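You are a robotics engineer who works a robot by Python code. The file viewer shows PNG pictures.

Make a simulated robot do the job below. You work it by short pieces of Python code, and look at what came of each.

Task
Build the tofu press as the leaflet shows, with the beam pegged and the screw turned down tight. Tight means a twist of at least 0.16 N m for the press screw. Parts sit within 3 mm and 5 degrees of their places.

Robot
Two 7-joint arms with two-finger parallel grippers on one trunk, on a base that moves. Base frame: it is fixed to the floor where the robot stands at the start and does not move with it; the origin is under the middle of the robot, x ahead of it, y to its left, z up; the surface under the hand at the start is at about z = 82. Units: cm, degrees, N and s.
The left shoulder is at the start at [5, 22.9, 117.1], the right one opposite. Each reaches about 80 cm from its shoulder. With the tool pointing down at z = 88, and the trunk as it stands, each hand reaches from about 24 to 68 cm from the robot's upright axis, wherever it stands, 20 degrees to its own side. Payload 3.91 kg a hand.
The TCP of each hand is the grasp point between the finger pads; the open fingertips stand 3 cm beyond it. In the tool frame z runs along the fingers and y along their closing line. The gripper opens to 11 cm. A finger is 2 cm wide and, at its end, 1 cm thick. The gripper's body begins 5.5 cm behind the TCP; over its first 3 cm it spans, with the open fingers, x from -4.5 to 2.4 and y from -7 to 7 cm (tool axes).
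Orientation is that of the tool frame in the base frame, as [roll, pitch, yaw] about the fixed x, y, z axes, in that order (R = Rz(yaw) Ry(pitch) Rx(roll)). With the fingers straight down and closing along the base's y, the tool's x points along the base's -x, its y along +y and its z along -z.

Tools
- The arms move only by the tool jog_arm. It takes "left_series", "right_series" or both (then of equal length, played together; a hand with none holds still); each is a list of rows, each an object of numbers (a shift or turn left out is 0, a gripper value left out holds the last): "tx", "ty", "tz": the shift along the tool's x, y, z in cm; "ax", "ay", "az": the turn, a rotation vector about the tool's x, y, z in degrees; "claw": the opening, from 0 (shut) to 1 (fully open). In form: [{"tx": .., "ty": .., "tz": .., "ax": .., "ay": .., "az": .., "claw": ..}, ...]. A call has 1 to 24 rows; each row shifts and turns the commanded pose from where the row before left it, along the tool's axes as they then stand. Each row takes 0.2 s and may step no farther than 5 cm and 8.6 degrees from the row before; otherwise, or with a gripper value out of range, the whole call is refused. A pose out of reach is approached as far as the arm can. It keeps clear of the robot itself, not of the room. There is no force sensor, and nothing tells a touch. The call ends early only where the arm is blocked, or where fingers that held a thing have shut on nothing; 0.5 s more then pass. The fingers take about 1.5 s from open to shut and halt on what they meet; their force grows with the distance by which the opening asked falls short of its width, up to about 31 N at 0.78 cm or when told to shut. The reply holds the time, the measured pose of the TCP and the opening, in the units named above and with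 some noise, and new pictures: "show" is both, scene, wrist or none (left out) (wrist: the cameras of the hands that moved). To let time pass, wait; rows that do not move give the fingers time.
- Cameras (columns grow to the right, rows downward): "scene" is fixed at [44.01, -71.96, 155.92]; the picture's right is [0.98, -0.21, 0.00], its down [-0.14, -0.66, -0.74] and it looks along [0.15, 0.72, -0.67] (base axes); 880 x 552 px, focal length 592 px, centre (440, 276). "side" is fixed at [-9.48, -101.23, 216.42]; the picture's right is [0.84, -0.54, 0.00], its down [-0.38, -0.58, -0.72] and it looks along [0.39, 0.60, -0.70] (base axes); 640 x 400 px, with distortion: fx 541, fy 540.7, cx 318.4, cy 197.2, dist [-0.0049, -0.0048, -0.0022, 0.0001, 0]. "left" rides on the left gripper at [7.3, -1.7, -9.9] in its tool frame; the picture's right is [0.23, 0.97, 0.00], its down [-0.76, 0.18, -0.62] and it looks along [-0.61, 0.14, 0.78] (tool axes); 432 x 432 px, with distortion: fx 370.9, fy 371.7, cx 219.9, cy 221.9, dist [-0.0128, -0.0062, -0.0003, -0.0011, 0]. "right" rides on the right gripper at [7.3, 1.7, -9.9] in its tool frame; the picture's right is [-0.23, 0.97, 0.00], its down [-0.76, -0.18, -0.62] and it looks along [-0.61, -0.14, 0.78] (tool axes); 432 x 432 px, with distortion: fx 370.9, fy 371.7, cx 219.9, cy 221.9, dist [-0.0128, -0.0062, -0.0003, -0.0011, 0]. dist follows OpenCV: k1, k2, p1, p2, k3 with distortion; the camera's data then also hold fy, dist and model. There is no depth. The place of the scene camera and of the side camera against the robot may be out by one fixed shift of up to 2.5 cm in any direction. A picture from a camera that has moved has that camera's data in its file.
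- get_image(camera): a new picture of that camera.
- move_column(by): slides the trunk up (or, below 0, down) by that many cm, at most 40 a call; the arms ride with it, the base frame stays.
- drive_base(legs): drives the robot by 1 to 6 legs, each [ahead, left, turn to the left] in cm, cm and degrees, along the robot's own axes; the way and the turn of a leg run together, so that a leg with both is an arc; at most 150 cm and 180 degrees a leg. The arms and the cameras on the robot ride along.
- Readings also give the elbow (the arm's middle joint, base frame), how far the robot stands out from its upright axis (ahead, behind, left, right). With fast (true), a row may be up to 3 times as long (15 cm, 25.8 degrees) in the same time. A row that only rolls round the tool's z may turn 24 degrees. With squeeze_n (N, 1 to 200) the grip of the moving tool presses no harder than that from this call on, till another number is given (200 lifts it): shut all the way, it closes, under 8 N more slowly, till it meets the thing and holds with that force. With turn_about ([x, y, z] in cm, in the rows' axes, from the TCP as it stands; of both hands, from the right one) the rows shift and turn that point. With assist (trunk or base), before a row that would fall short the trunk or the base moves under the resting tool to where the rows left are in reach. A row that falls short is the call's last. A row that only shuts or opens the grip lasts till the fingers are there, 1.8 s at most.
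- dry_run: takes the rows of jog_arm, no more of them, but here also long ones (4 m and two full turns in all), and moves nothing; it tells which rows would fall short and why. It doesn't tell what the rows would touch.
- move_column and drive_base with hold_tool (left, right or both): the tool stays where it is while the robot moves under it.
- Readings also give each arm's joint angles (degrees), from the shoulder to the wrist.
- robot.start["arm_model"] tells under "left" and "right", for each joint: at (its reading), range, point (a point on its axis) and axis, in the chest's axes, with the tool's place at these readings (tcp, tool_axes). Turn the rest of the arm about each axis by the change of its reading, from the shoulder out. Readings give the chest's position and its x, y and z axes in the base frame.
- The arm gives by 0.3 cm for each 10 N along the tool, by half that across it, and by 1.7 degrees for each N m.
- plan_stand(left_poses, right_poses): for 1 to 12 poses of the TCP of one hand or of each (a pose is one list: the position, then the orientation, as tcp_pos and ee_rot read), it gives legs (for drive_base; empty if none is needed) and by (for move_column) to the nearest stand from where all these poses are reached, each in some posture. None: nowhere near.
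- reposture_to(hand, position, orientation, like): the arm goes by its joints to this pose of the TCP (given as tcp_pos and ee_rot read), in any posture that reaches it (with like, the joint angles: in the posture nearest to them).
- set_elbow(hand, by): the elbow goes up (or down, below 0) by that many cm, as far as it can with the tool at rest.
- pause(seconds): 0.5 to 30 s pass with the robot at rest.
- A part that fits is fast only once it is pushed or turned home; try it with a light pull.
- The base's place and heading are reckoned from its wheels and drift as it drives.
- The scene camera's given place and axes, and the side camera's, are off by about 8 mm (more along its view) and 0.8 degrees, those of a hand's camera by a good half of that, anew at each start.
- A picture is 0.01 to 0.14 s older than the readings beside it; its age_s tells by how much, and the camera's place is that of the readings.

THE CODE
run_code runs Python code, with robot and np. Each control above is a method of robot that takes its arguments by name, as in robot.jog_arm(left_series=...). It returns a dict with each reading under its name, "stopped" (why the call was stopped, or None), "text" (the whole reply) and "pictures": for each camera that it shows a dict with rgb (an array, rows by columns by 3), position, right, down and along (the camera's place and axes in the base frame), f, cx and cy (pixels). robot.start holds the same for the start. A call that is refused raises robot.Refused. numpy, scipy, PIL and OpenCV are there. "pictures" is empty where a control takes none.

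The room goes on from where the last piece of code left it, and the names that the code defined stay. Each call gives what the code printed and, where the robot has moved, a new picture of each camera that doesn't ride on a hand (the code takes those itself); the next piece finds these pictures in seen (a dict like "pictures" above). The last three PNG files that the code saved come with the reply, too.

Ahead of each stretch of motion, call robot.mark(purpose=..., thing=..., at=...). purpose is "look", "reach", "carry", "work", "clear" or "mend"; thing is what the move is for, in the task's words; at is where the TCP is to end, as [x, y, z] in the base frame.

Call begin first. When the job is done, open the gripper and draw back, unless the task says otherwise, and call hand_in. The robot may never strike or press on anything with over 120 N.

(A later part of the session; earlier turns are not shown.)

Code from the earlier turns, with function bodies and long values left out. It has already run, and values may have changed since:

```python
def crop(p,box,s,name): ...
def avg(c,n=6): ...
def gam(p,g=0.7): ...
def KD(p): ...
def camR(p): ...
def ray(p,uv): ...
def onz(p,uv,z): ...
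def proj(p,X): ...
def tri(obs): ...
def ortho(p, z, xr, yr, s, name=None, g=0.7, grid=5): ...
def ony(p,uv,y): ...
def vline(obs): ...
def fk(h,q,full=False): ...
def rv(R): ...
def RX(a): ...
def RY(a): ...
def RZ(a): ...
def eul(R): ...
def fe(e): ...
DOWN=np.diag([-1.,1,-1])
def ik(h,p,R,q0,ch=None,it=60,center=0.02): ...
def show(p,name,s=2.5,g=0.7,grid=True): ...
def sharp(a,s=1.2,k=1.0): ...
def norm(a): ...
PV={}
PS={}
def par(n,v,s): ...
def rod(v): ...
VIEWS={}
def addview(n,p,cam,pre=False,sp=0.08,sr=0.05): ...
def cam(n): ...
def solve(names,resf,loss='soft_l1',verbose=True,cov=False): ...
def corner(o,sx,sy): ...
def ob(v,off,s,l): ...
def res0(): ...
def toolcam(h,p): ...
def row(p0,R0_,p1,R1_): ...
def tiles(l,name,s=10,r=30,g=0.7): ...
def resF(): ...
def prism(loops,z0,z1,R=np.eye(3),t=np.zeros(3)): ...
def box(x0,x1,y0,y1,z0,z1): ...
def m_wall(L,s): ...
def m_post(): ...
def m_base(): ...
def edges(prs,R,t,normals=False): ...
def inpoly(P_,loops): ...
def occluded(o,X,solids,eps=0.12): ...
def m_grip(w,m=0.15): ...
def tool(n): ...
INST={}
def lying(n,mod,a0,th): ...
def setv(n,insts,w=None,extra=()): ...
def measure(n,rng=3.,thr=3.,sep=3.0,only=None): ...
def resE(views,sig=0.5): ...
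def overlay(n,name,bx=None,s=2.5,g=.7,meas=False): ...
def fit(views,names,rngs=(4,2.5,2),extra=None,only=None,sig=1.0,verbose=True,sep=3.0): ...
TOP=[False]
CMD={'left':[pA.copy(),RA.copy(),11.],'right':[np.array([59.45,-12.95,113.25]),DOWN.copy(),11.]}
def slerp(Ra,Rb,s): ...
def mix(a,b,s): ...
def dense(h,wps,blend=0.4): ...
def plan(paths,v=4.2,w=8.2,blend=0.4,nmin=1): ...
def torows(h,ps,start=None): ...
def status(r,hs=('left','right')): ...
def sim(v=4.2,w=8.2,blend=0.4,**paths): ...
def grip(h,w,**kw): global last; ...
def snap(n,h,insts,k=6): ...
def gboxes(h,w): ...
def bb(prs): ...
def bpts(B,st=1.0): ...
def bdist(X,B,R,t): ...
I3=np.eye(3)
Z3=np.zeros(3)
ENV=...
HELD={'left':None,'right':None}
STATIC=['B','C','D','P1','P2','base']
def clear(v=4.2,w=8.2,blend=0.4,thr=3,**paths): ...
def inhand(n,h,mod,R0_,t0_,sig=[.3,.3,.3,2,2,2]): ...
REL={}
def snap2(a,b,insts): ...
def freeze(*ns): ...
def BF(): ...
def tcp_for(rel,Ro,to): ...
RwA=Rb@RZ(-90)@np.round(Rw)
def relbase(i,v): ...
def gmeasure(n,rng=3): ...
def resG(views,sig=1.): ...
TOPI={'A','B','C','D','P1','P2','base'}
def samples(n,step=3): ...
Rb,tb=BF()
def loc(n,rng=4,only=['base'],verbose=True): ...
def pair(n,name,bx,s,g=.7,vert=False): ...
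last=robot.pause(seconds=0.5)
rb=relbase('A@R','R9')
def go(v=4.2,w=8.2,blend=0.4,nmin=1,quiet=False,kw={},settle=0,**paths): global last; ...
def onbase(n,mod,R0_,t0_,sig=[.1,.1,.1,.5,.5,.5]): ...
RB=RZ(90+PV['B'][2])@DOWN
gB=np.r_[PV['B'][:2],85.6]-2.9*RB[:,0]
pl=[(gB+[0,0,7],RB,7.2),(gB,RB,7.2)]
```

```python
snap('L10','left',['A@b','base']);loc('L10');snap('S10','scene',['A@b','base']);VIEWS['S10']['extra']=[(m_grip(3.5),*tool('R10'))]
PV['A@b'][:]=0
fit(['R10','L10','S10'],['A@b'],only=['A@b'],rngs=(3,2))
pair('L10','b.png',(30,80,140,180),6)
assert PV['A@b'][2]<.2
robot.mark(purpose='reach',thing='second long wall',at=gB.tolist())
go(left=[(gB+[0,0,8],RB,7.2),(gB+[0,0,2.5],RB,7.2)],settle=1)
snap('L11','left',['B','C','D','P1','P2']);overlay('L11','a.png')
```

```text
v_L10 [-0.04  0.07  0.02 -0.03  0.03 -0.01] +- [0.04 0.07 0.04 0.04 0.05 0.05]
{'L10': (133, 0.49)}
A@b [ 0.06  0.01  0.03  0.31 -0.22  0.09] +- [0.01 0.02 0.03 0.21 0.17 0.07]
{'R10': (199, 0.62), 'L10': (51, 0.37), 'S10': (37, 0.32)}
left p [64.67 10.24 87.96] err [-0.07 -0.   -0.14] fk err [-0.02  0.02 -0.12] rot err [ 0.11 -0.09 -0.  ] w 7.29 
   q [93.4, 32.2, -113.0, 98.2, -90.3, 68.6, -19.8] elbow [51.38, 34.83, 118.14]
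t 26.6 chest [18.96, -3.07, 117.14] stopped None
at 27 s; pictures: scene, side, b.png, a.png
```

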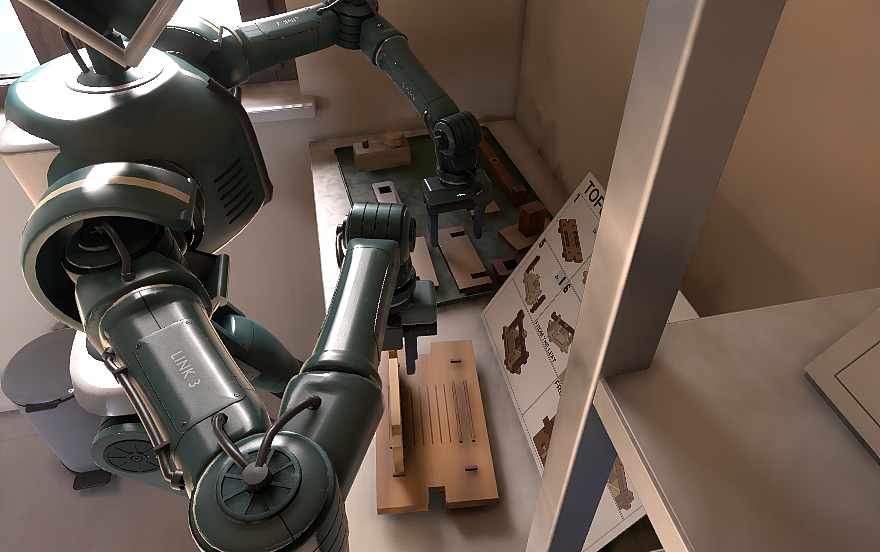

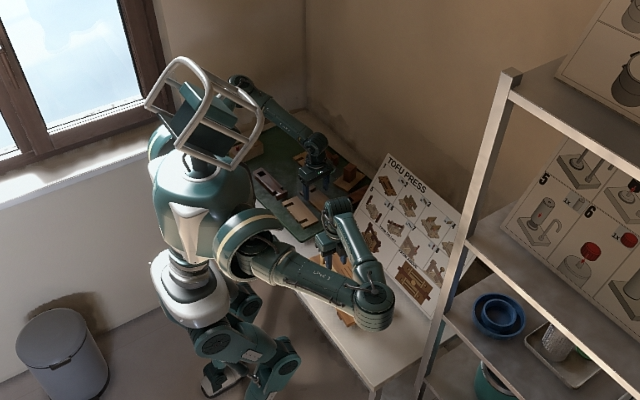

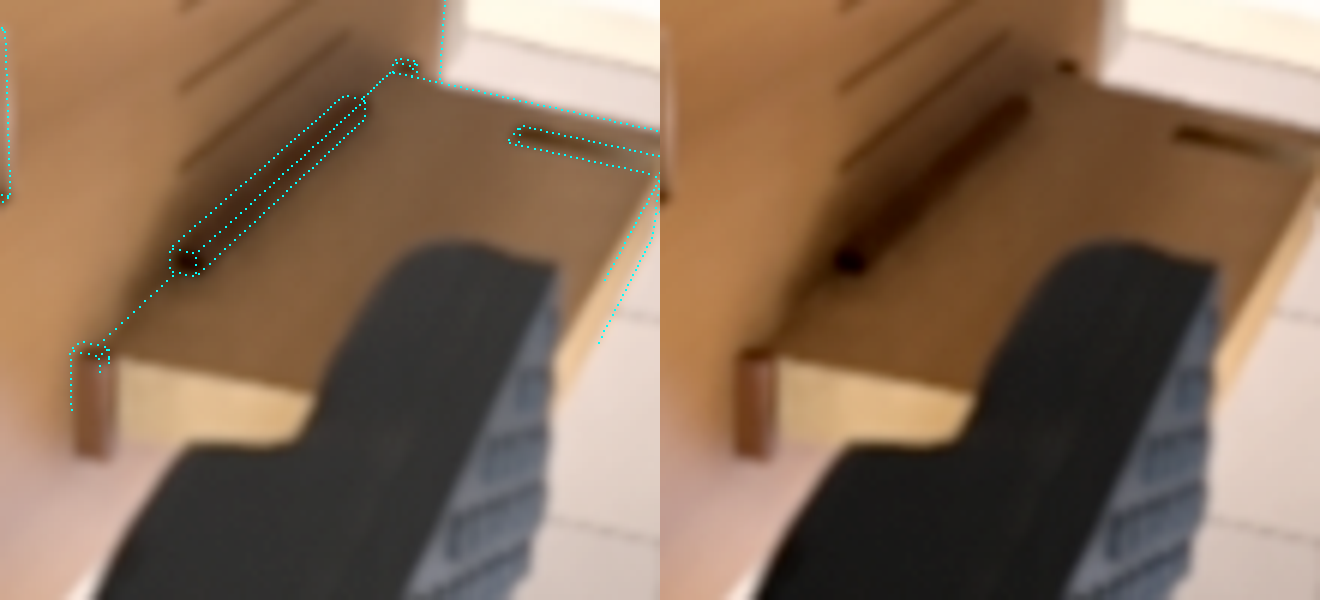

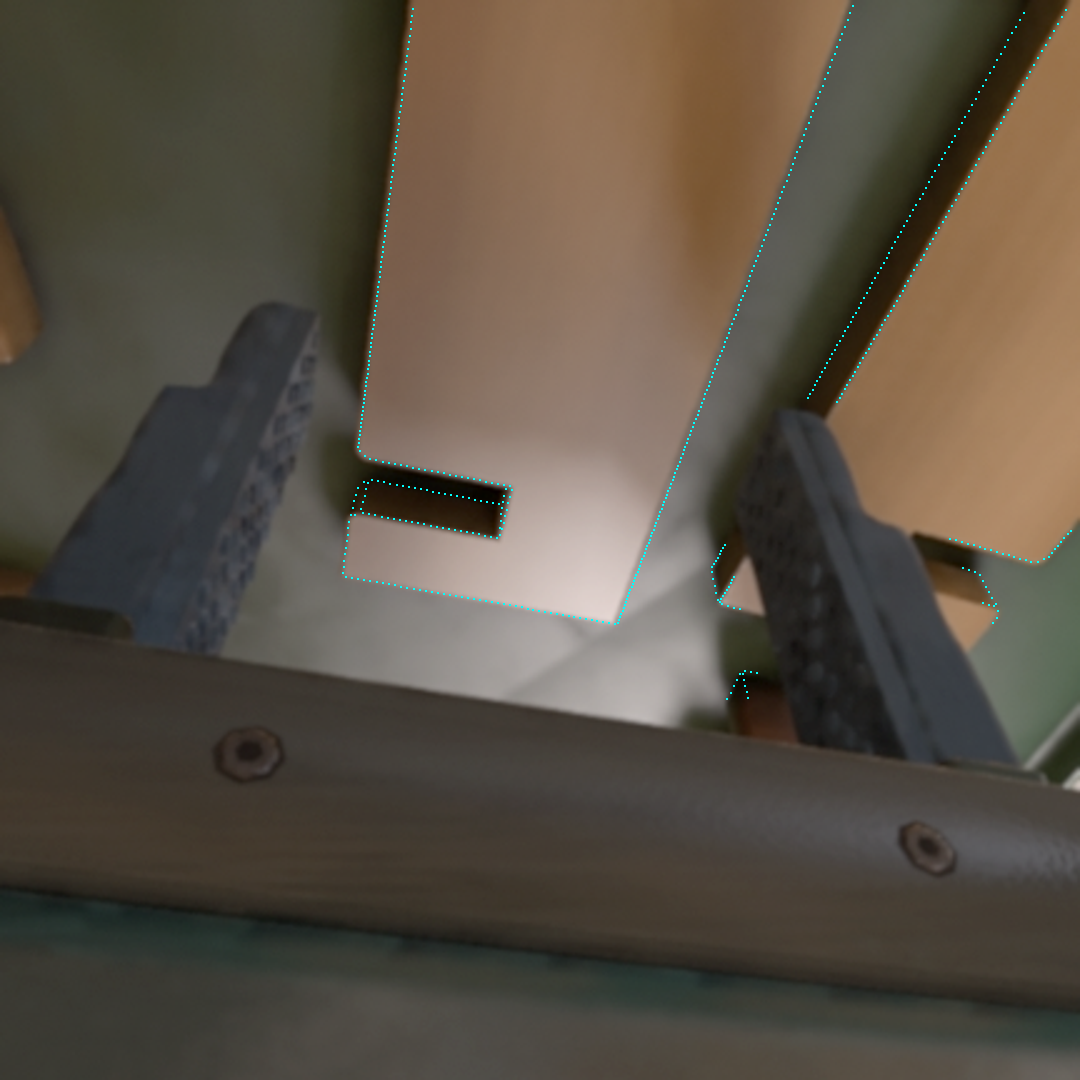

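```python
gB[2]=85.66
go(left=[(gB,RB,7.2)],v=1.5)
grip('left',0)
def picked(n,v,h='left'):
    snap(v,h,[n]);Rt,pt=tool(v);Rw,tw=INST[n][1](None);m=n+'@'+h[0].upper()
    inhand(m,h,INST[n][0],Rt.T@Rw,Rt.T@(tw-pt),[.15,.15,.1,.2,.2,.5]);TOPI.add(m)
    VIEWS[v]['insts']=[m];TOP[0]=True;fit([v],[m],rngs=(5,2));TOP[0]=False;TOPI.discard(m)
    HELD[h]=(INST[n][0],*REL[m]());print(HELD[h]);STATIC.remove(n)
picked('B','L12')
RLh2=np.array([[-1,0,0],[0,0,-1],[0,-1,0.]]).T
WH=np.array([56.,-2,98])
pLh=WH-RLh2@HELD['left'][2]
pl=[(gB+[0,0,9],slerp(RB,RLh2,.08)),(pLh+[0,6,0],slerp(RB,RLh2,.92)),(pLh,RLh2)]
pr_=[(WH+[-2,-12,10],slerp(CMD['right'][1],DOWN,.8),3.5),(WH+[0,0,3.2+6],DOWN,3.5)]
clear(left=pl,right=pr_);sim(left=pl,right=pr_)
```

```text
left p [64.73 10.32 85.62] err [-0.01  0.08 -0.04] fk err [ 0.02  0.09 -0.04] rot err [ 0.01 -0.1   0.1 ] w 7.29 
   q [90.8, 31.4, -114.0, 96.5, -92.3, 66.5, -19.9] elbow [51.51, 34.58, 116.65]
t 27.6 chest [18.97, -3.06, 117.14] stopped None
left p [64.73 10.32 85.62] err [-0.01  0.08 -0.04] fk err [-0.01  0.08 -0.04] rot err [ 0.  -0.   0.1] w 5.9 
   q [90.8, 31.4, -114.0, 96.5, -92.2, 66.5, -19.9] elbow [51.51, 34.58, 116.65]
t 28.7 chest [18.97, -3.07, 117.14] stopped None
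B@L [-0.09 -0.02  0.05  0.1   0.35  0.01] +- [0.02 0.   0.01 0.19 0.16 0.07]
{'L12': (228, 0.4)}
('long', array([[ 1.  ,  0.  , -0.01],
       [ 0.  , -1.  , -0.  ],
       [-0.01,  0.  , -1.  ]]), array([ 2.87, -0.01,  2.64]))
clearance {('left:held', 'tray'): (0.87, '1/33'), ('left:held', 'C'): (2.06, '1/33'), ('left:held', 'P2'): (1.28, '1/33'), ('left', 'tray'): (1.2, '1/33'), ('left', 'C'): (1.35, '1/33'), ('left', 'right'): (1.83, '33/33'), ('right', 'left'): (1.83, '33/33')}
rows 18
left end [  26.   41.  -43.  106.  -49.   47. -171.] min [  26.   33. -112.   99. -105.   17. -171.] max [ 97.  66. -43. 124. -36.  68. -21.] err 0.14 elbow [36.09 39.17 95.95]
right end [105.  15. -89. 103. -75.  91. -91.] min [ 95.  15. -94. 103. -88.  89. -91.] max [105.  67. -87. 141. -74.  94. -12.] err 0.0 elbow [ 53.48 -31.93 124.95]
every row is in reach
at 29 s; pictures: scene, side
```

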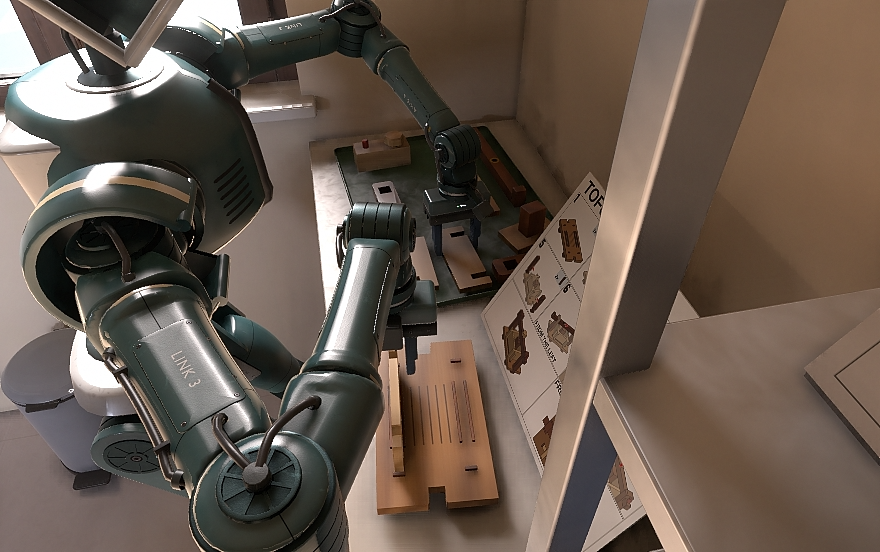

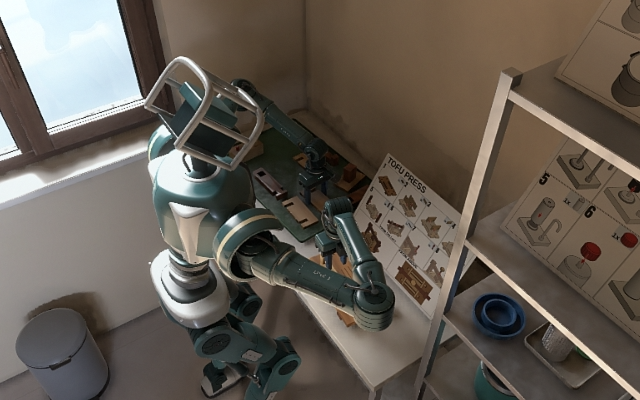

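```python
def track(h,q,a,b,n=8):
    Q=[];E=0
    for s in np.linspace(0,1,n+1)[1:]:
        q,e,el=ik(h,a[0]*(1-s)+b[0]*s,slerp(a[1],b[1],s),q,it=10);Q.append(q);E=max(E,e)
    return q,E,el,np.array(Q)
WH=np.array([58.,-2,97])
for lam in(0,25,45):
  for psi in(0,30,60):
    Q=RZ(psi)@RX(lam);Rl=Q@RLh2
    q,e,el,QQ=track('left',last['left_joint angles'],CMD['left'],(WH-Rl@HELD['left'][2],Rl));s=f'{lam} {psi} L {q.round(0)} {e:.1f} {el.round(0)} j6min {QQ[:,5].min():.0f}'
    for fl in(0,180):
        Rr=Q@RZ(fl)@DOWN;q,e,el,_=track('right',last['right_joint angles'],CMD['right'],(WH+Q@[0,0,3.2],Rr));s+=f' | R{fl} {q.round(0)} {e:.1f}'
    print(s)
```

```text
0 0 L [  94.   39. -135.  101. -134.  -49.  -63.] 0.0 [ 49.  38. 117.] j6min -49 | R0 [ 95.  15. -91. 102. -86.  89. -93.] 0.0 | R180 [ 97.  15. -93. 102. -84.  87.  87.] 0.0
0 30 L [  24.   52.  -57.  123. -163.   -1.  -60.] 2.2 [33. 43. 99.] j6min -1 | R0 [  94.   15.  -91.  102.  -86.   89. -123.] 0.0 | R180 [ 96.  15. -93. 102. -84.  87.  57.] 0.0
0 60 L [ 108.   -7. -146.  141. -163.  110.   68.] 20.2 [ 54.  15. 125.] j6min 59 | R0 [  94.   15.  -90.  102.  -86.   90. -153.] 0.0 | R180 [ 96.  15. -93. 102. -85.  88.  27.] 0.0
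25 0 L [  69.   50.  -85.  109.  -53.   35. -152.] 0.0 [ 44.  42. 110.] j6min 25 | R0 [  88.   32.  -88.  113.  -87.   67. -100.] 0.0 | R180 [ 91.  32. -91. 113. -85.  65.  80.] 0.0
25 30 L [  82.   56. -106.  131. -163.   20.  -30.] 0.0 [ 43.  44. 114.] j6min 20 | R0 [  86.   27.  -85.  101.  -75.   77. -138.] 0.0 | R180 [ 90.  27. -90. 101. -71.  73.  41.] 0.0
25 60 L [  89.   39. -119.  143. -163.   74.   10.] 9.2 [ 49.  38. 116.] j6min 60 | R0 [  85.   19.  -84.   89.  -70.   90. -169.] 0.0 | R180 [ 90.  19. -90.  89. -65.  86.   9.] 0.0
45 0 L [  87.   44.  -95.  111.  -72.   44. -124.] 0.0 [ 48.  40. 116.] j6min 42 | R0 [  81.   44.  -88.  117.  -82.   47. -113.] 0.0 | R180 [ 84.  44. -91. 117. -80.  45.  66.] 0.0
45 30 L [  98.   47. -109.  129. -120.   36.  -53.] 0.0 [ 47.  41. 120.] j6min 36 | R0 [  77.   33.  -80.   97.  -61.   70. -153.] 0.0 | R180 [ 82.  34. -88.  97. -56.  66.  24.] 0.0
45 60 L [ 100.   36. -112.  138. -144.   65.   -1.] 0.0 [ 50.  37. 121.] j6min 62 | R0 [  73.   17.  -71.   76.  -64.   99. -171.] 2.2 | R180 [ 84.  19. -89.  76. -50.  90.  -3.] 0.0
at 29 s; pictures: none, as the robot has not moved
```

```python
WH=np.array([57.,-2,95]);QH=RZ(8)@RX(45);Rl=QH@RLh2;Rr=QH@DOWN
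pLh=WH-Rl@HELD['left'][2]
pl=[(gB+[0,0,9],slerp(RB,Rl,.08)),(pLh,Rl)]
pr_=[(CMD['right'][0]+[1,2,5],slerp(CMD['right'][1],Rr,.2),3.5),(WH+QH@[0,0,3.2+7],Rr,3.5)]
clear(left=pl,right=pr_);sim(left=pl,right=pr_)
```

```text
clearance {('left:held', 'tray'): (0.82, '1/29'), ('left:held', 'C'): (2.04, '1/29'), ('left:held', 'P2'): (1.3, '1/29'), ('left', 'tray'): (1.13, '1/29'), ('left', 'C'): (1.33, '1/29'), ('left', 'right'): (2.77, '29/29'), ('right', 'left'): (2.77, '29/29')}
rows 15
left end [  84.   47.  -96.  118.  -87.   38. -107.] min [  84.   33. -112.   98.  -99.   38. -107.] max [ 98.  47. -96. 119. -87.  70. -21.] err 0.0 elbow [ 46.52  41.13 114.55]
right end [  79.   50.  -80.  115.  -68.   58. -131.] min [  79.   50.  -93.  115.  -88.   57. -131.] max [ 98.  70. -80. 143. -68.  88. -13.] err 0.0 elbow [ 45.07 -48.53 113.48]
every row is in reach
at 29 s; pictures: scene, side
```

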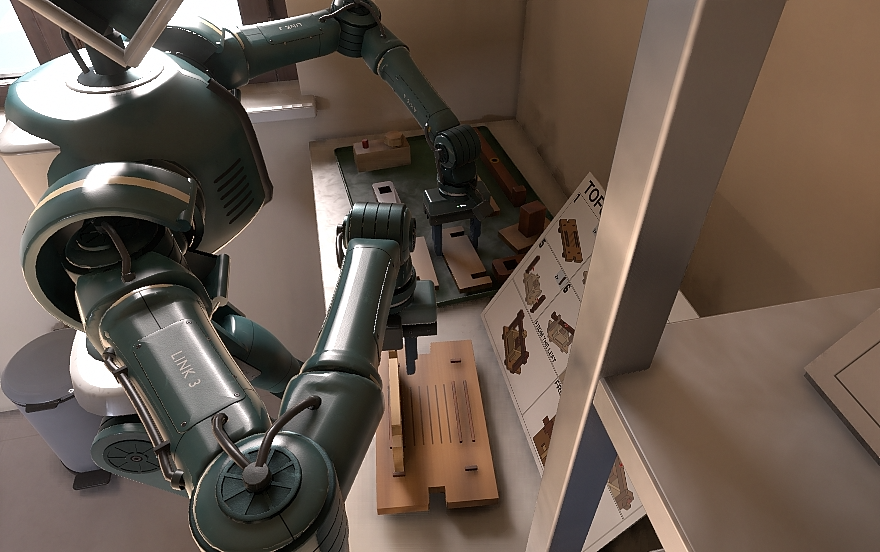

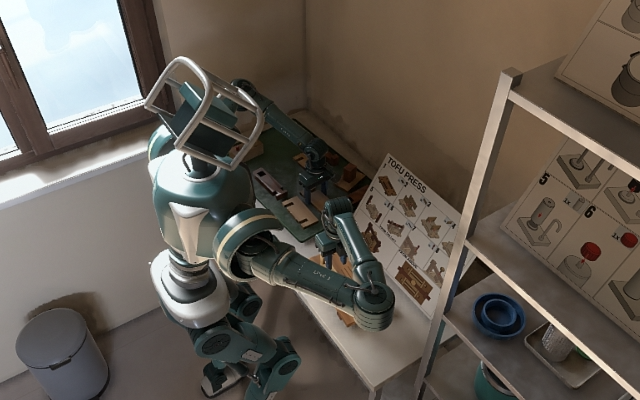

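```python
pr_=[(CMD['right'][0]+[4,4,4],slerp(CMD['right'][1],Rr,.2),3.5),(WH+QH@[0,0,3.2+6],Rr,3.5)]
robot.mark(purpose='carry',thing='second long wall',at=pLh.tolist())
go(left=pl,right=pr_,settle=1)
snap2('L13','R13',['B@L','C','P2','base','A@b','D','P1'])
overlay('L13','a.png');overlay('R13','b.png')
```

```text
left p [59.6   0.22 96.97] err [ 0.02 -0.03  0.11] fk err [-0.08 -0.05  0.04] rot err [-0.03  0.2   0.  ] w 5.9 
   q [88.5, 46.4, -101.5, 117.9, -84.7, 35.4, -106.7] elbow [47.1, 40.72, 115.84]
right p [ 57.89  -8.32 101.55] err [-0.02  0.12  0.04] fk err [0.03 0.05 0.06] rot err [ 0.09  0.11 -0.1 ] w 3.51 
   q [79.6, 49.1, -81.5, 115.2, -68.8, 56.5, -130.0] elbow [45.36, -48.15, 113.71]
t 32.2 chest [18.97, -3.07, 117.15] stopped None
at 32 s; pictures: scene, side, a.png, b.png
```

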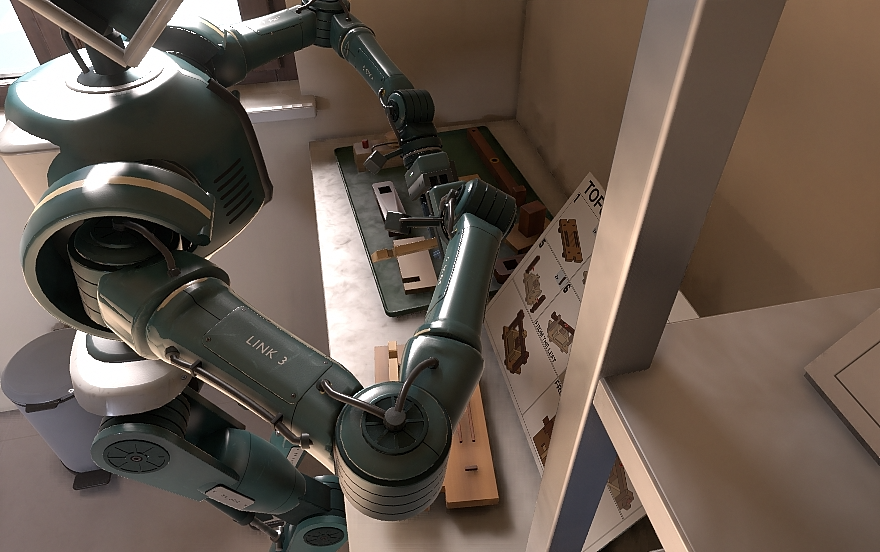

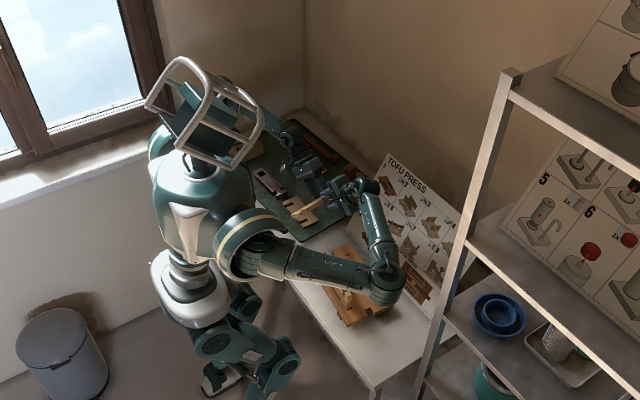

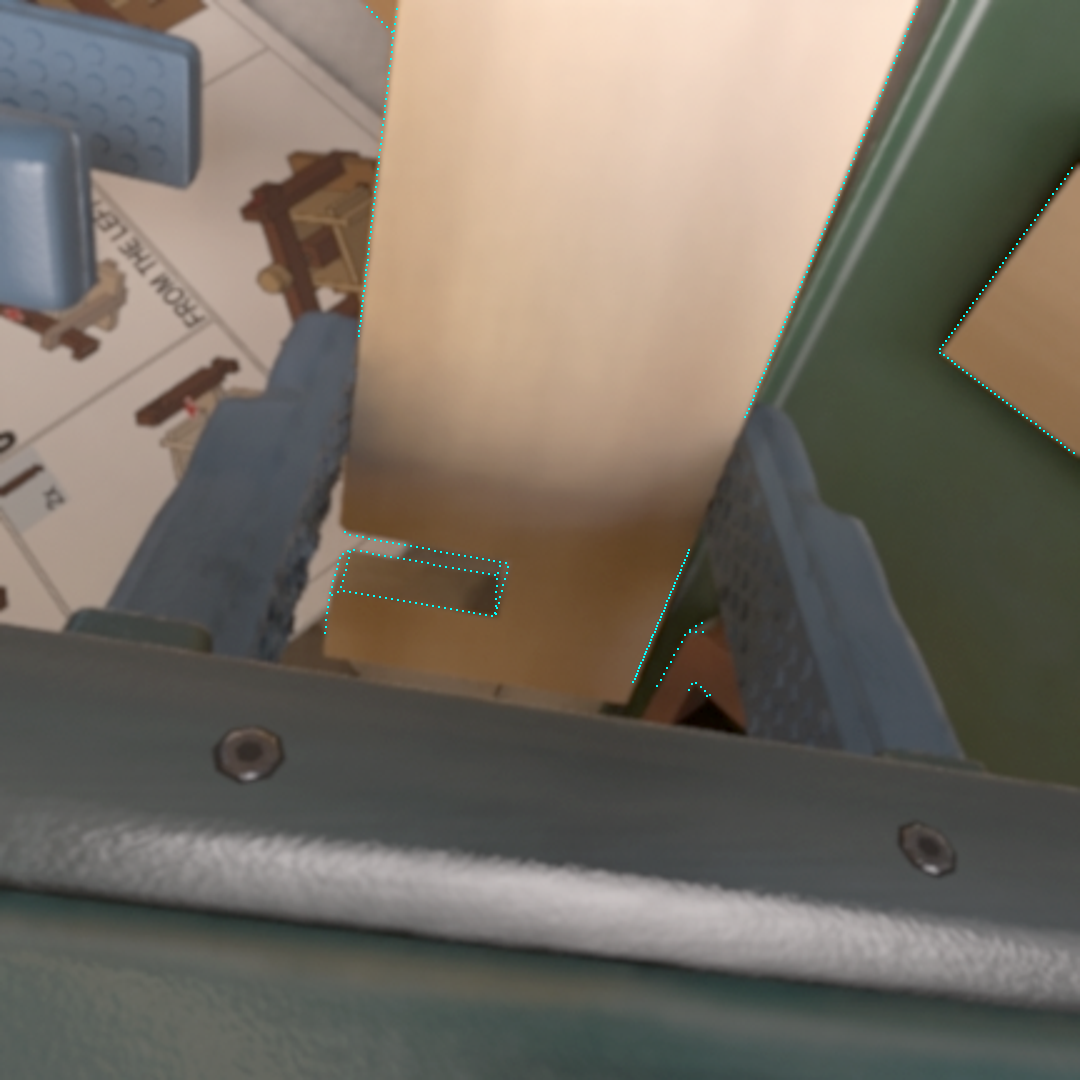

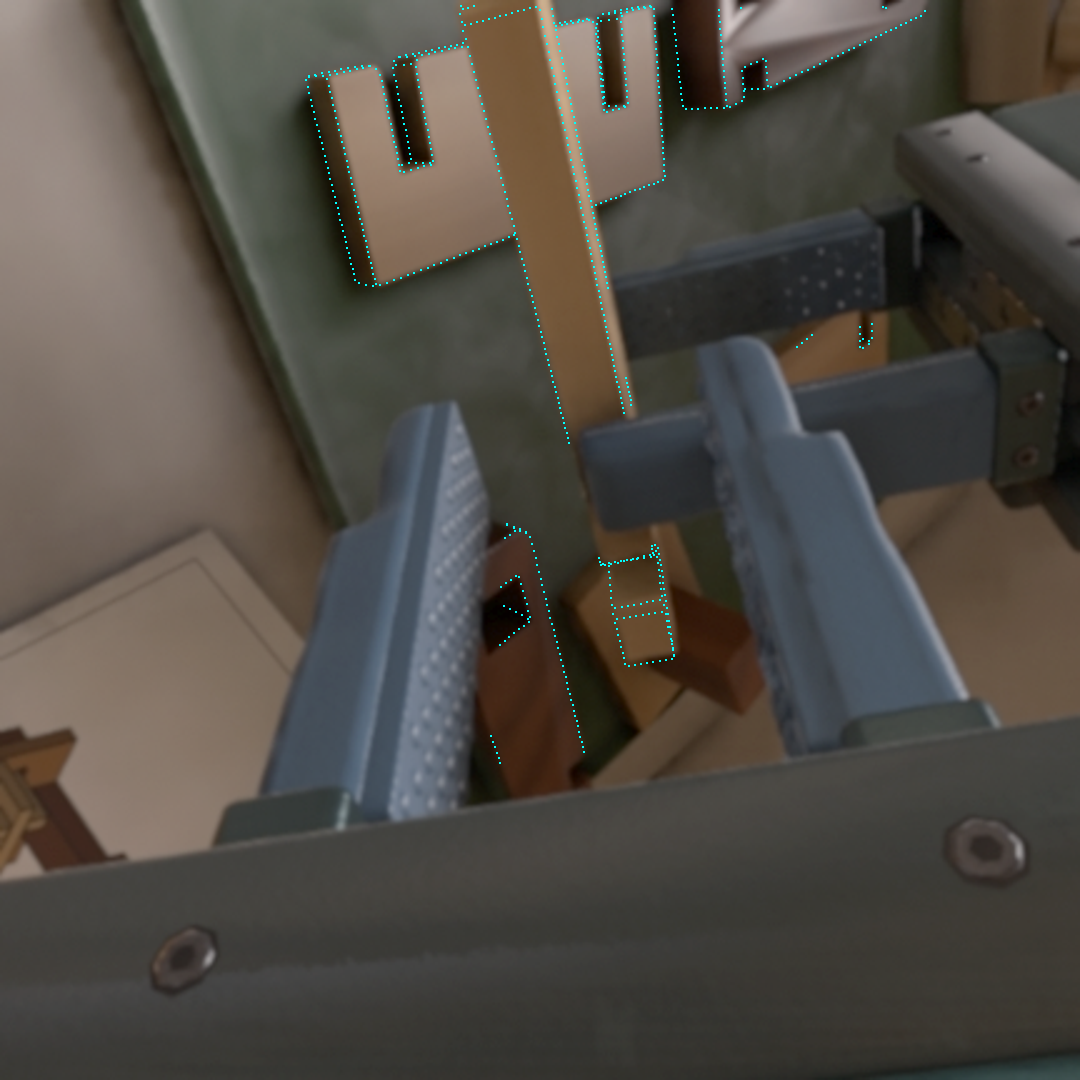

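```python
def handover(n,vl,vr,thing,ins):
    m=n+'@L'
    fit([vl,vr],['v_'+vr,'v_'+vl],only=[m],rngs=(3,2),verbose=False)
    Rw,tw=INST[m][1](vr);Rt,pt=tool(vr);d=Rt.T@(tw-pt);print('wall in right tool',d)
    assert abs(d[0])<.5 and abs(d[1])<.5
    g=CMD['right'][0]+CMD['right'][1]@(d-[0,0,3.2])
    robot.mark(purpose='reach',thing=thing,at=g.tolist())
    go(right=[(g,None,3.0)],v=2.5);grip('right',0)
    assert 1.0<last['right_width']<1.35
    snap2(vl+'b',vr+'b',[m]+ins)
    fit([vl+'b',vr+'b'],['v_'+vr+'b','v_'+vl+'b',m],only=[m],rngs=(4,2),verbose=False)
    Rw,tw=INST[m][1](vr+'b');Rt,pt=tool(vr+'b');Rrel=Rt.T@Rw;trel=Rt.T@(tw-pt);print(trel,np.degrees(rv(Rrel@np.round(Rrel).T)))
    trel[1]=0;inhand(n+'@R','right',INST[m][0],np.round(Rrel),trel,[.1,.05,.07,.3,.3,.3])
    HELD['right']=(INST[m][0],*REL[n+'@R']());HELD['left']=None
    robot.mark(purpose='clear',thing=thing,at=CMD['left'][0].tolist());grip('left',7.4)
handover('B','L13','R13','second long wall',['C','P2','base','A@b','D','P1'])
Rb,tb=BF()
R1_=Rb@RZ(-90)@DOWN;p1=tb+Rb@[4.6,0,4.5]-R1_@HELD['right'][2]
pr_=[(CMD['right'][0]+Rl[:,2]*2.5+[0,-4,0],slerp(Rr,R1_,.03)),(p1+[0,2,6],R1_),(p1,R1_)]
clear(right=pr_);sim(right=pr_)
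```

```text
wall in right tool [ 0.14 -0.06  9.15]
right p [57.22 -4.16 97.48] err [0.03 0.18 0.23] fk err [-0.01  0.14  0.15] rot err [ 0.09  0.11 -0.  ] w 2.95 
   q [76.1, 42.2, -85.5, 114.0, -77.1, 50.6, -125.4] elbow [47.83, -45.22, 111.41]
t 33.6 chest [18.97, -3.07, 117.15] stopped None
right p [57.22 -4.21 97.48] err [0.03 0.13 0.23] fk err [0.04 0.07 0.19] rot err [-0.03  0.2  -0.  ] w 1.15 
   q [76.1, 42.3, -85.4, 114.0, -77.1, 50.7, -125.4] elbow [47.65, -45.16, 111.28]
t 34.4 chest [18.97, -3.07, 117.15] stopped None
[-0.05  0.01  3.3 ] [-0.39  0.15  0.01]
left p [59.64  0.15 96.93] err [ 0.06 -0.1   0.07] fk err [-0.12 -0.02  0.  ] rot err [-0.18 -0.13  0.1 ] w 7.4 
   q [88.4, 46.6, -101.6, 118.2, -85.4, 35.0, -106.5] elbow [46.88, 41.4, 116.15]
t 35.2 chest [18.97, -3.06, 117.15] stopped None
clearance {('right:held', 'left'): (0.25, '1/32'), ('right', 'left'): (0.98, '1/32'), ('right:held', 'leaflet'): (2.17, '8/32'), ('right:held', 'base'): (1.11, '32/32')}
rows 17
right end [ 86.  61. -96. 122. -96.  83. -22.] min [  74.   46.  -96.  115.  -96.   51. -128.] max [ 91.  61. -85. 128. -76.  88. -20.] err 0.0 elbow [ 40.92 -51.99 115.7 ]
every row is in reach
at 35 s; pictures: scene, side
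```

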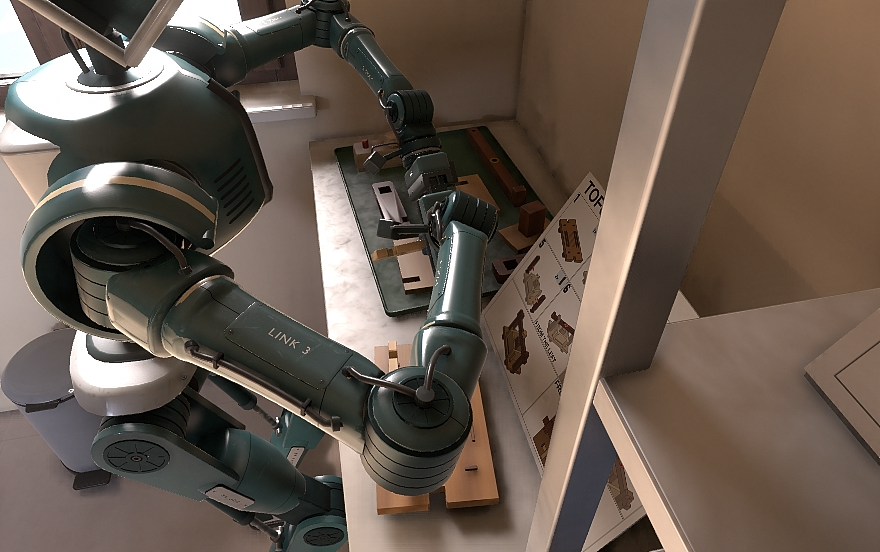

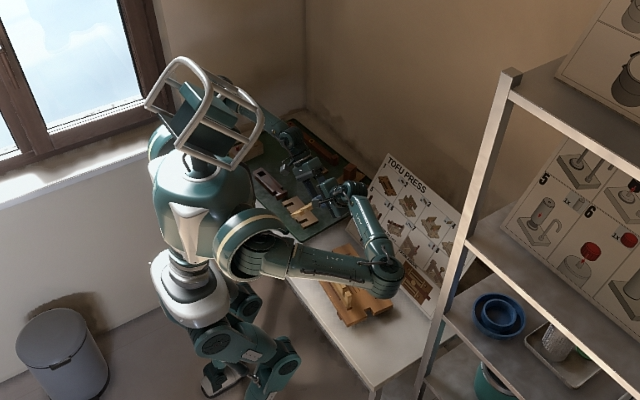

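```python
c0=tri([(cam('S0'),(481.5,313.5)),(cam('R1'),(729/2.5,166/2.5)),(cam('R5'),(496/2.5,358/2.5))]);print(c0)
cR=cam('R1');nrm=np.cross(ray(cR,(729/2.5,166/2.5)),ray(cR,(878/2.5,745/2.5)));cS=cam('S0');d=ray(cS,(589.5,171.5))
c1=cS['position']+d*((cR['position']-cS['position'])@nrm)/(d@nrm);print(c1,np.degrees(np.arctan2(*(c1-c0[0])[[0,2]])))
print(onz(cS,(541,470),c0[0][2]))
lean=np.degrees(np.arctan2(*(c1-c0[0])[[0,2]]))
ENV['leaflet']=([(0,3,-52,c0[0][1]+.3,0,np.linalg.norm(c1-c0[0])+.5)],RY(lean),np.array([c0[0][0]-.3,0,c0[0][2]]))
pr_=[(CMD['right'][0]+Rl[:,2]*3,Rr),(p1+[-1,9,7],slerp(Rr,R1_,.75)),(p1+[0,0,4],R1_),(p1,R1_)]
clear(right=pr_)
```

```text
(array([65.06, -6.97, 82.52]), [array([-0.6,  0.2]), array([-0.2,  0.8]), array([0.4, 0.3])])
[ 79.96  -6.81 108.26] 30.061840627687307
[ 65.38 -36.33  82.52]
clearance {('right:held', 'left'): (0.68, '1/31'), ('right', 'left'): (0.9, '1/31'), ('right:held', 'base'): (1.11, '31/31')}
at 35 s; pictures: none, as the robot has not moved
```

```python
robot.mark(purpose='carry',thing='second long wall',at=(p1-[0,0,1.5]).tolist())
go(right=pr_,settle=1)
snap2('L14','R14',['B@R','A@b','base'])
snap('S14','scene',['B@R','A@b','base']);VIEWS['S14']['other']=lambda:tool('R14');VIEWS['S14']['extra']=[(m_grip(1.1),*tool('R14'))]
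print(relbase('B@R','R14'))
loc('R14',only=['base','A@b']);fit(['R14'],['B@R'],only=['B@R'],rngs=(3,2));print(relbase('B@R','R14'))
overlay('L14','a.png');overlay('R14','b.png');overlay('S14','c.png',(420,360,510,520),6)
```

```text
right p [ 56.81 -26.83  93.12] err [-0.12 -0.01  0.12] fk err [-0.04 -0.   -0.1 ] rot err [-0.12 -0.19 -0.15] w 1.15 
   q [89.2, 60.4, -99.5, 121.6, -95.8, 81.6, -21.3] elbow [40.94, -51.75, 116.96]
t 39.0 chest [19.06, -3.02, 117.23] stopped None
(array([4.52, 0.01, 4.49]), array([-0.15, -0.01, -0.14]))
v_R14 [ 0.01  0.08  0.17 -0.03 -0.14  0.04] +- [0.02 0.02 0.01 0.04 0.05 0.04]
{'R14': (451, 0.73)}
B@R [ 0.04  0.03 -0.18 -0.13  0.12 -0.18] +- [0.01 0.01 0.04 0.07 0.17 0.07]
{'R14': (220, 0.5)}
(array([4.59, 0.13, 4.84]), array([-0.04, -0.28,  0.08]))
at 39 s; pictures: scene, side, a.png, b.png, c.png
```

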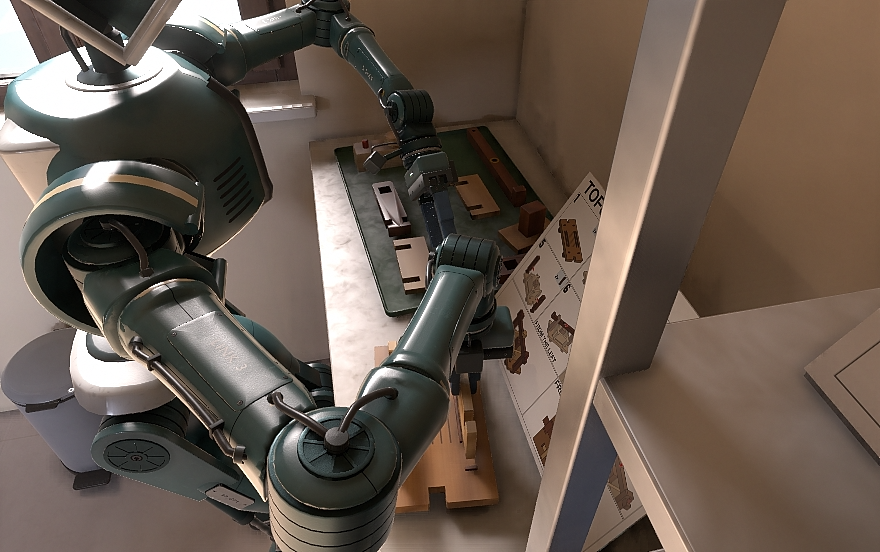

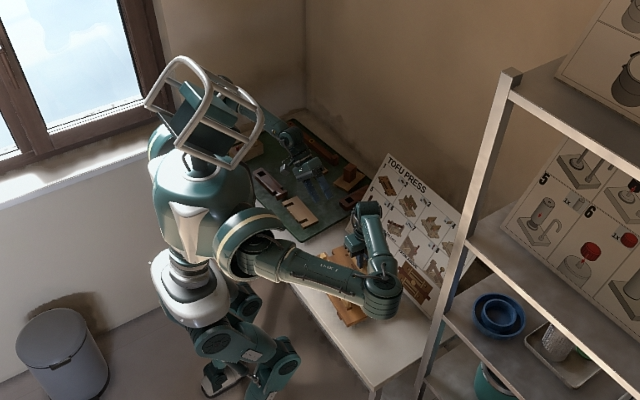

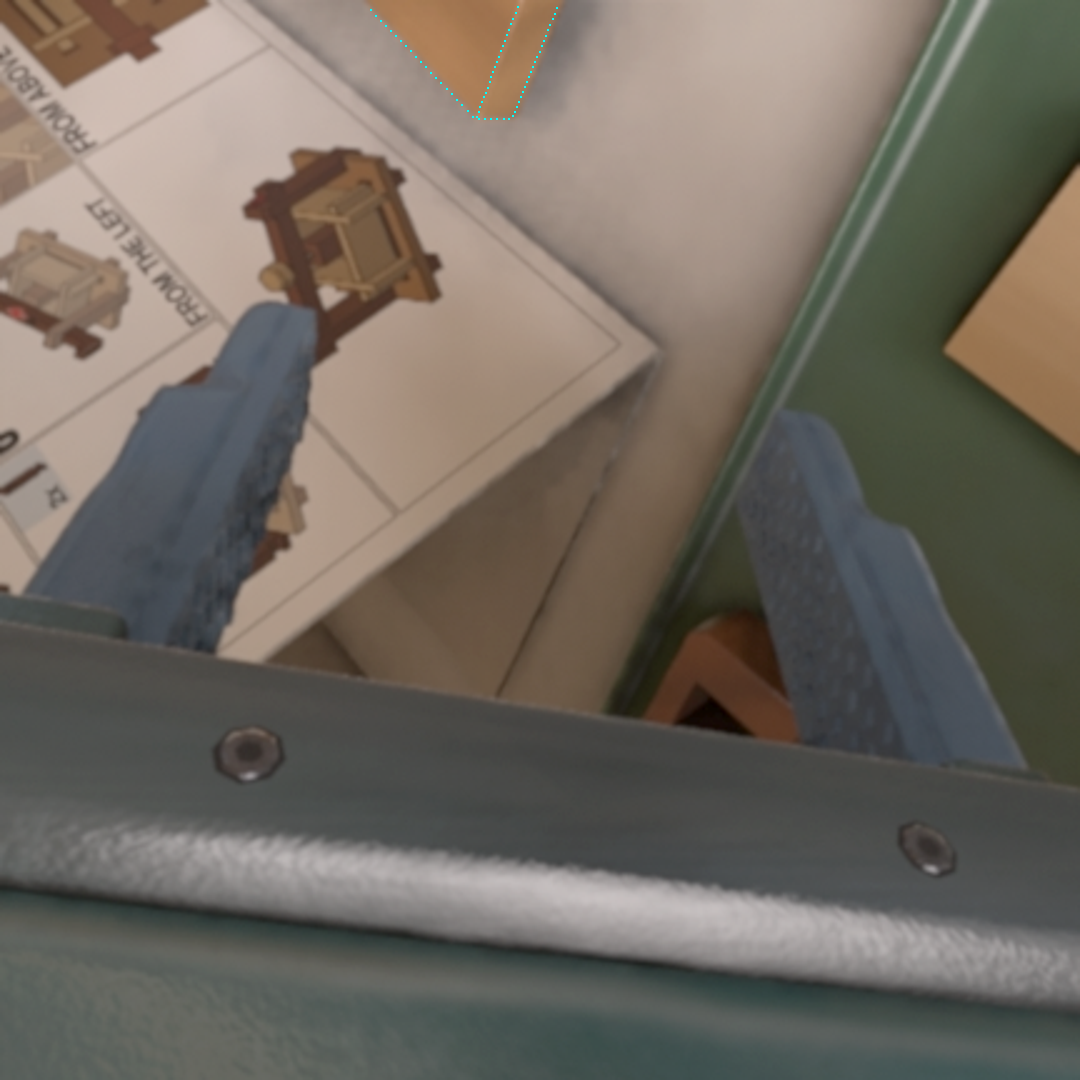

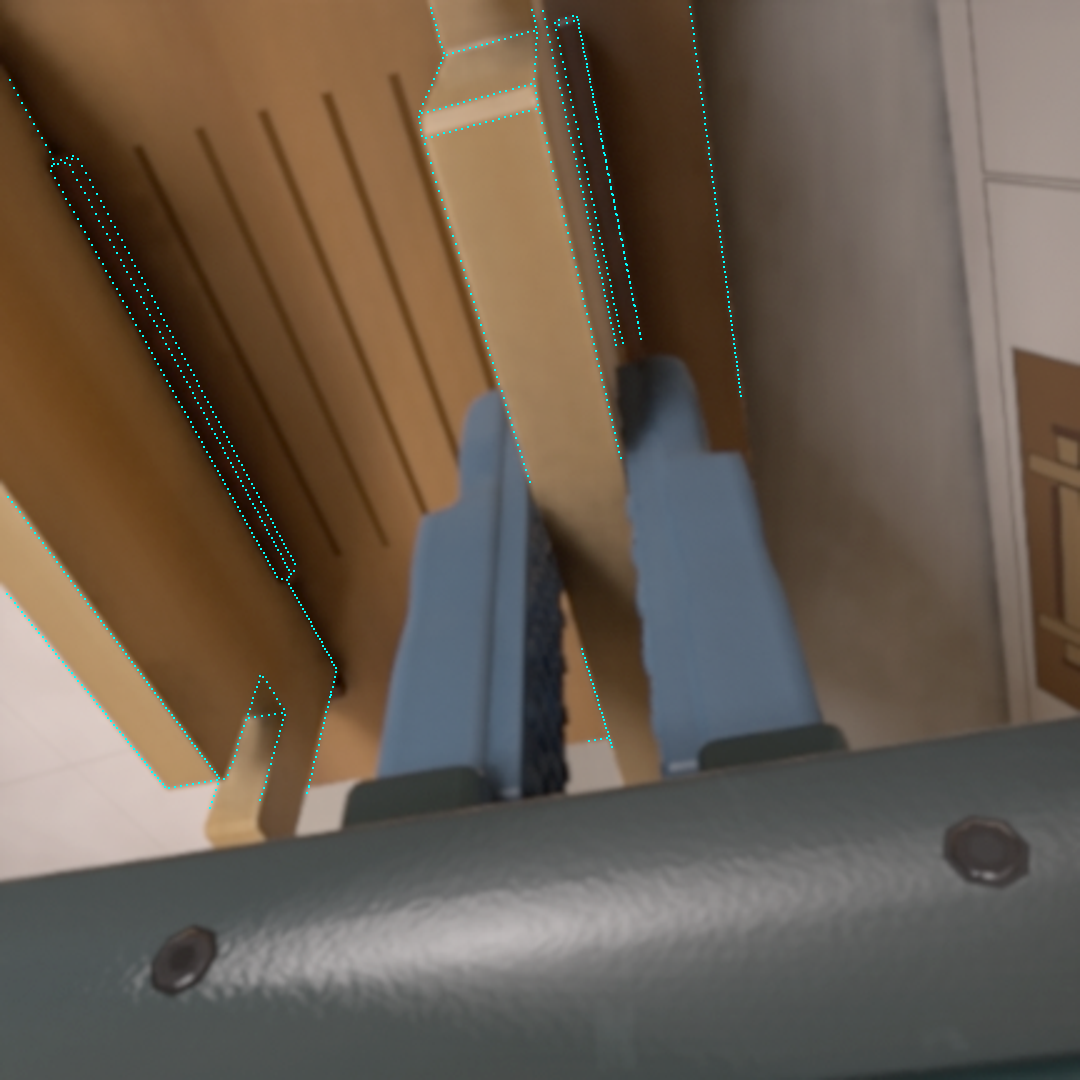

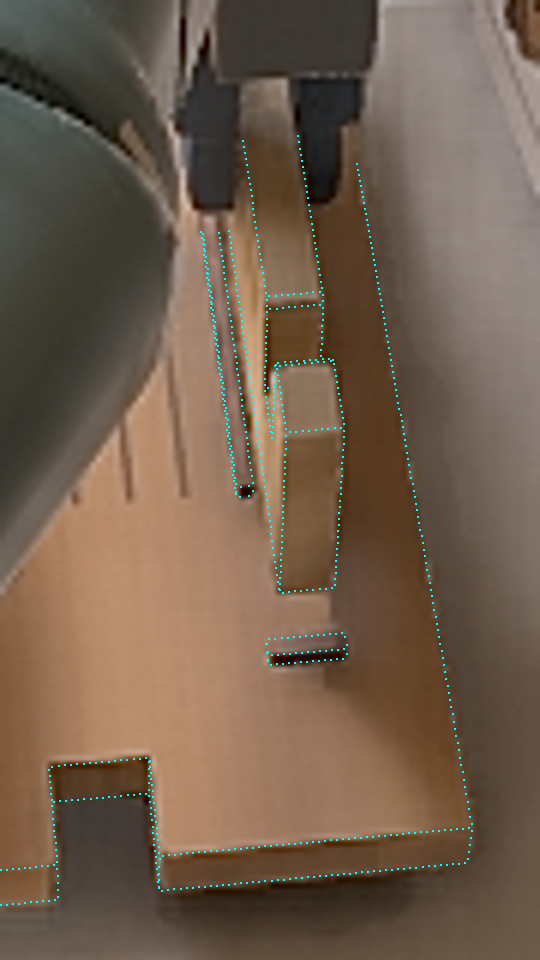

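```python
onbase('A@b','long',np.round(Rb.T@RwA),[-4.6,0,3],[.07,.07,.005,.02,.02,.4])
def mask_scene(n,poly):
    v=VIEWS[n];c=cam(n);P_=onz(c,np.array(poly,float),130);v['extra'].append(([prism([P_[:,:2]],130,130.01)],I3,Z3))
mask_scene('S14',[(300,300),(520,300),(515,378),(452,378),(452,412),(398,495),(390,552),(300,552)])
PV['v_R14'][:]=0;PV['B@R'][:]=0;PS['v_R14'][:3]=.1
gmeasure('R14',4);TOP[0]=True
fit(['R14','S14'],['v_R14','B@R','A@b'],extra=lambda:resG(['R14'],.5),rngs=(4,2.5,2));TOP[0]=False
print(relbase('B@R','R14'))
pair('S14','a.png',(445,380,495,490),9);pair('R14','b.png',(0,0,250,330),3)
```

```text
v_R14 [ 0.    0.01  0.08 -0.03 -0.08 -0.  ] +- [0.01 0.03 0.01 0.04 0.04 0.04]
B@R [ 0.08  0.03 -0.17 -0.1   0.62 -0.08] +- [0.01 0.01 0.03 0.06 0.15 0.06]
A@b [ 0.1   0.02 -0.    0.    0.01  0.01] +- [0.01 0.03 0.   0.02 0.02 0.09]
{'R14': (691, 0.43), 'S14': (149, 0.29)}
(array([4.56, 0.1 , 4.73]), array([ 0.46, -0.19, -0.06]))
at 39 s; pictures: a.png, b.png
```

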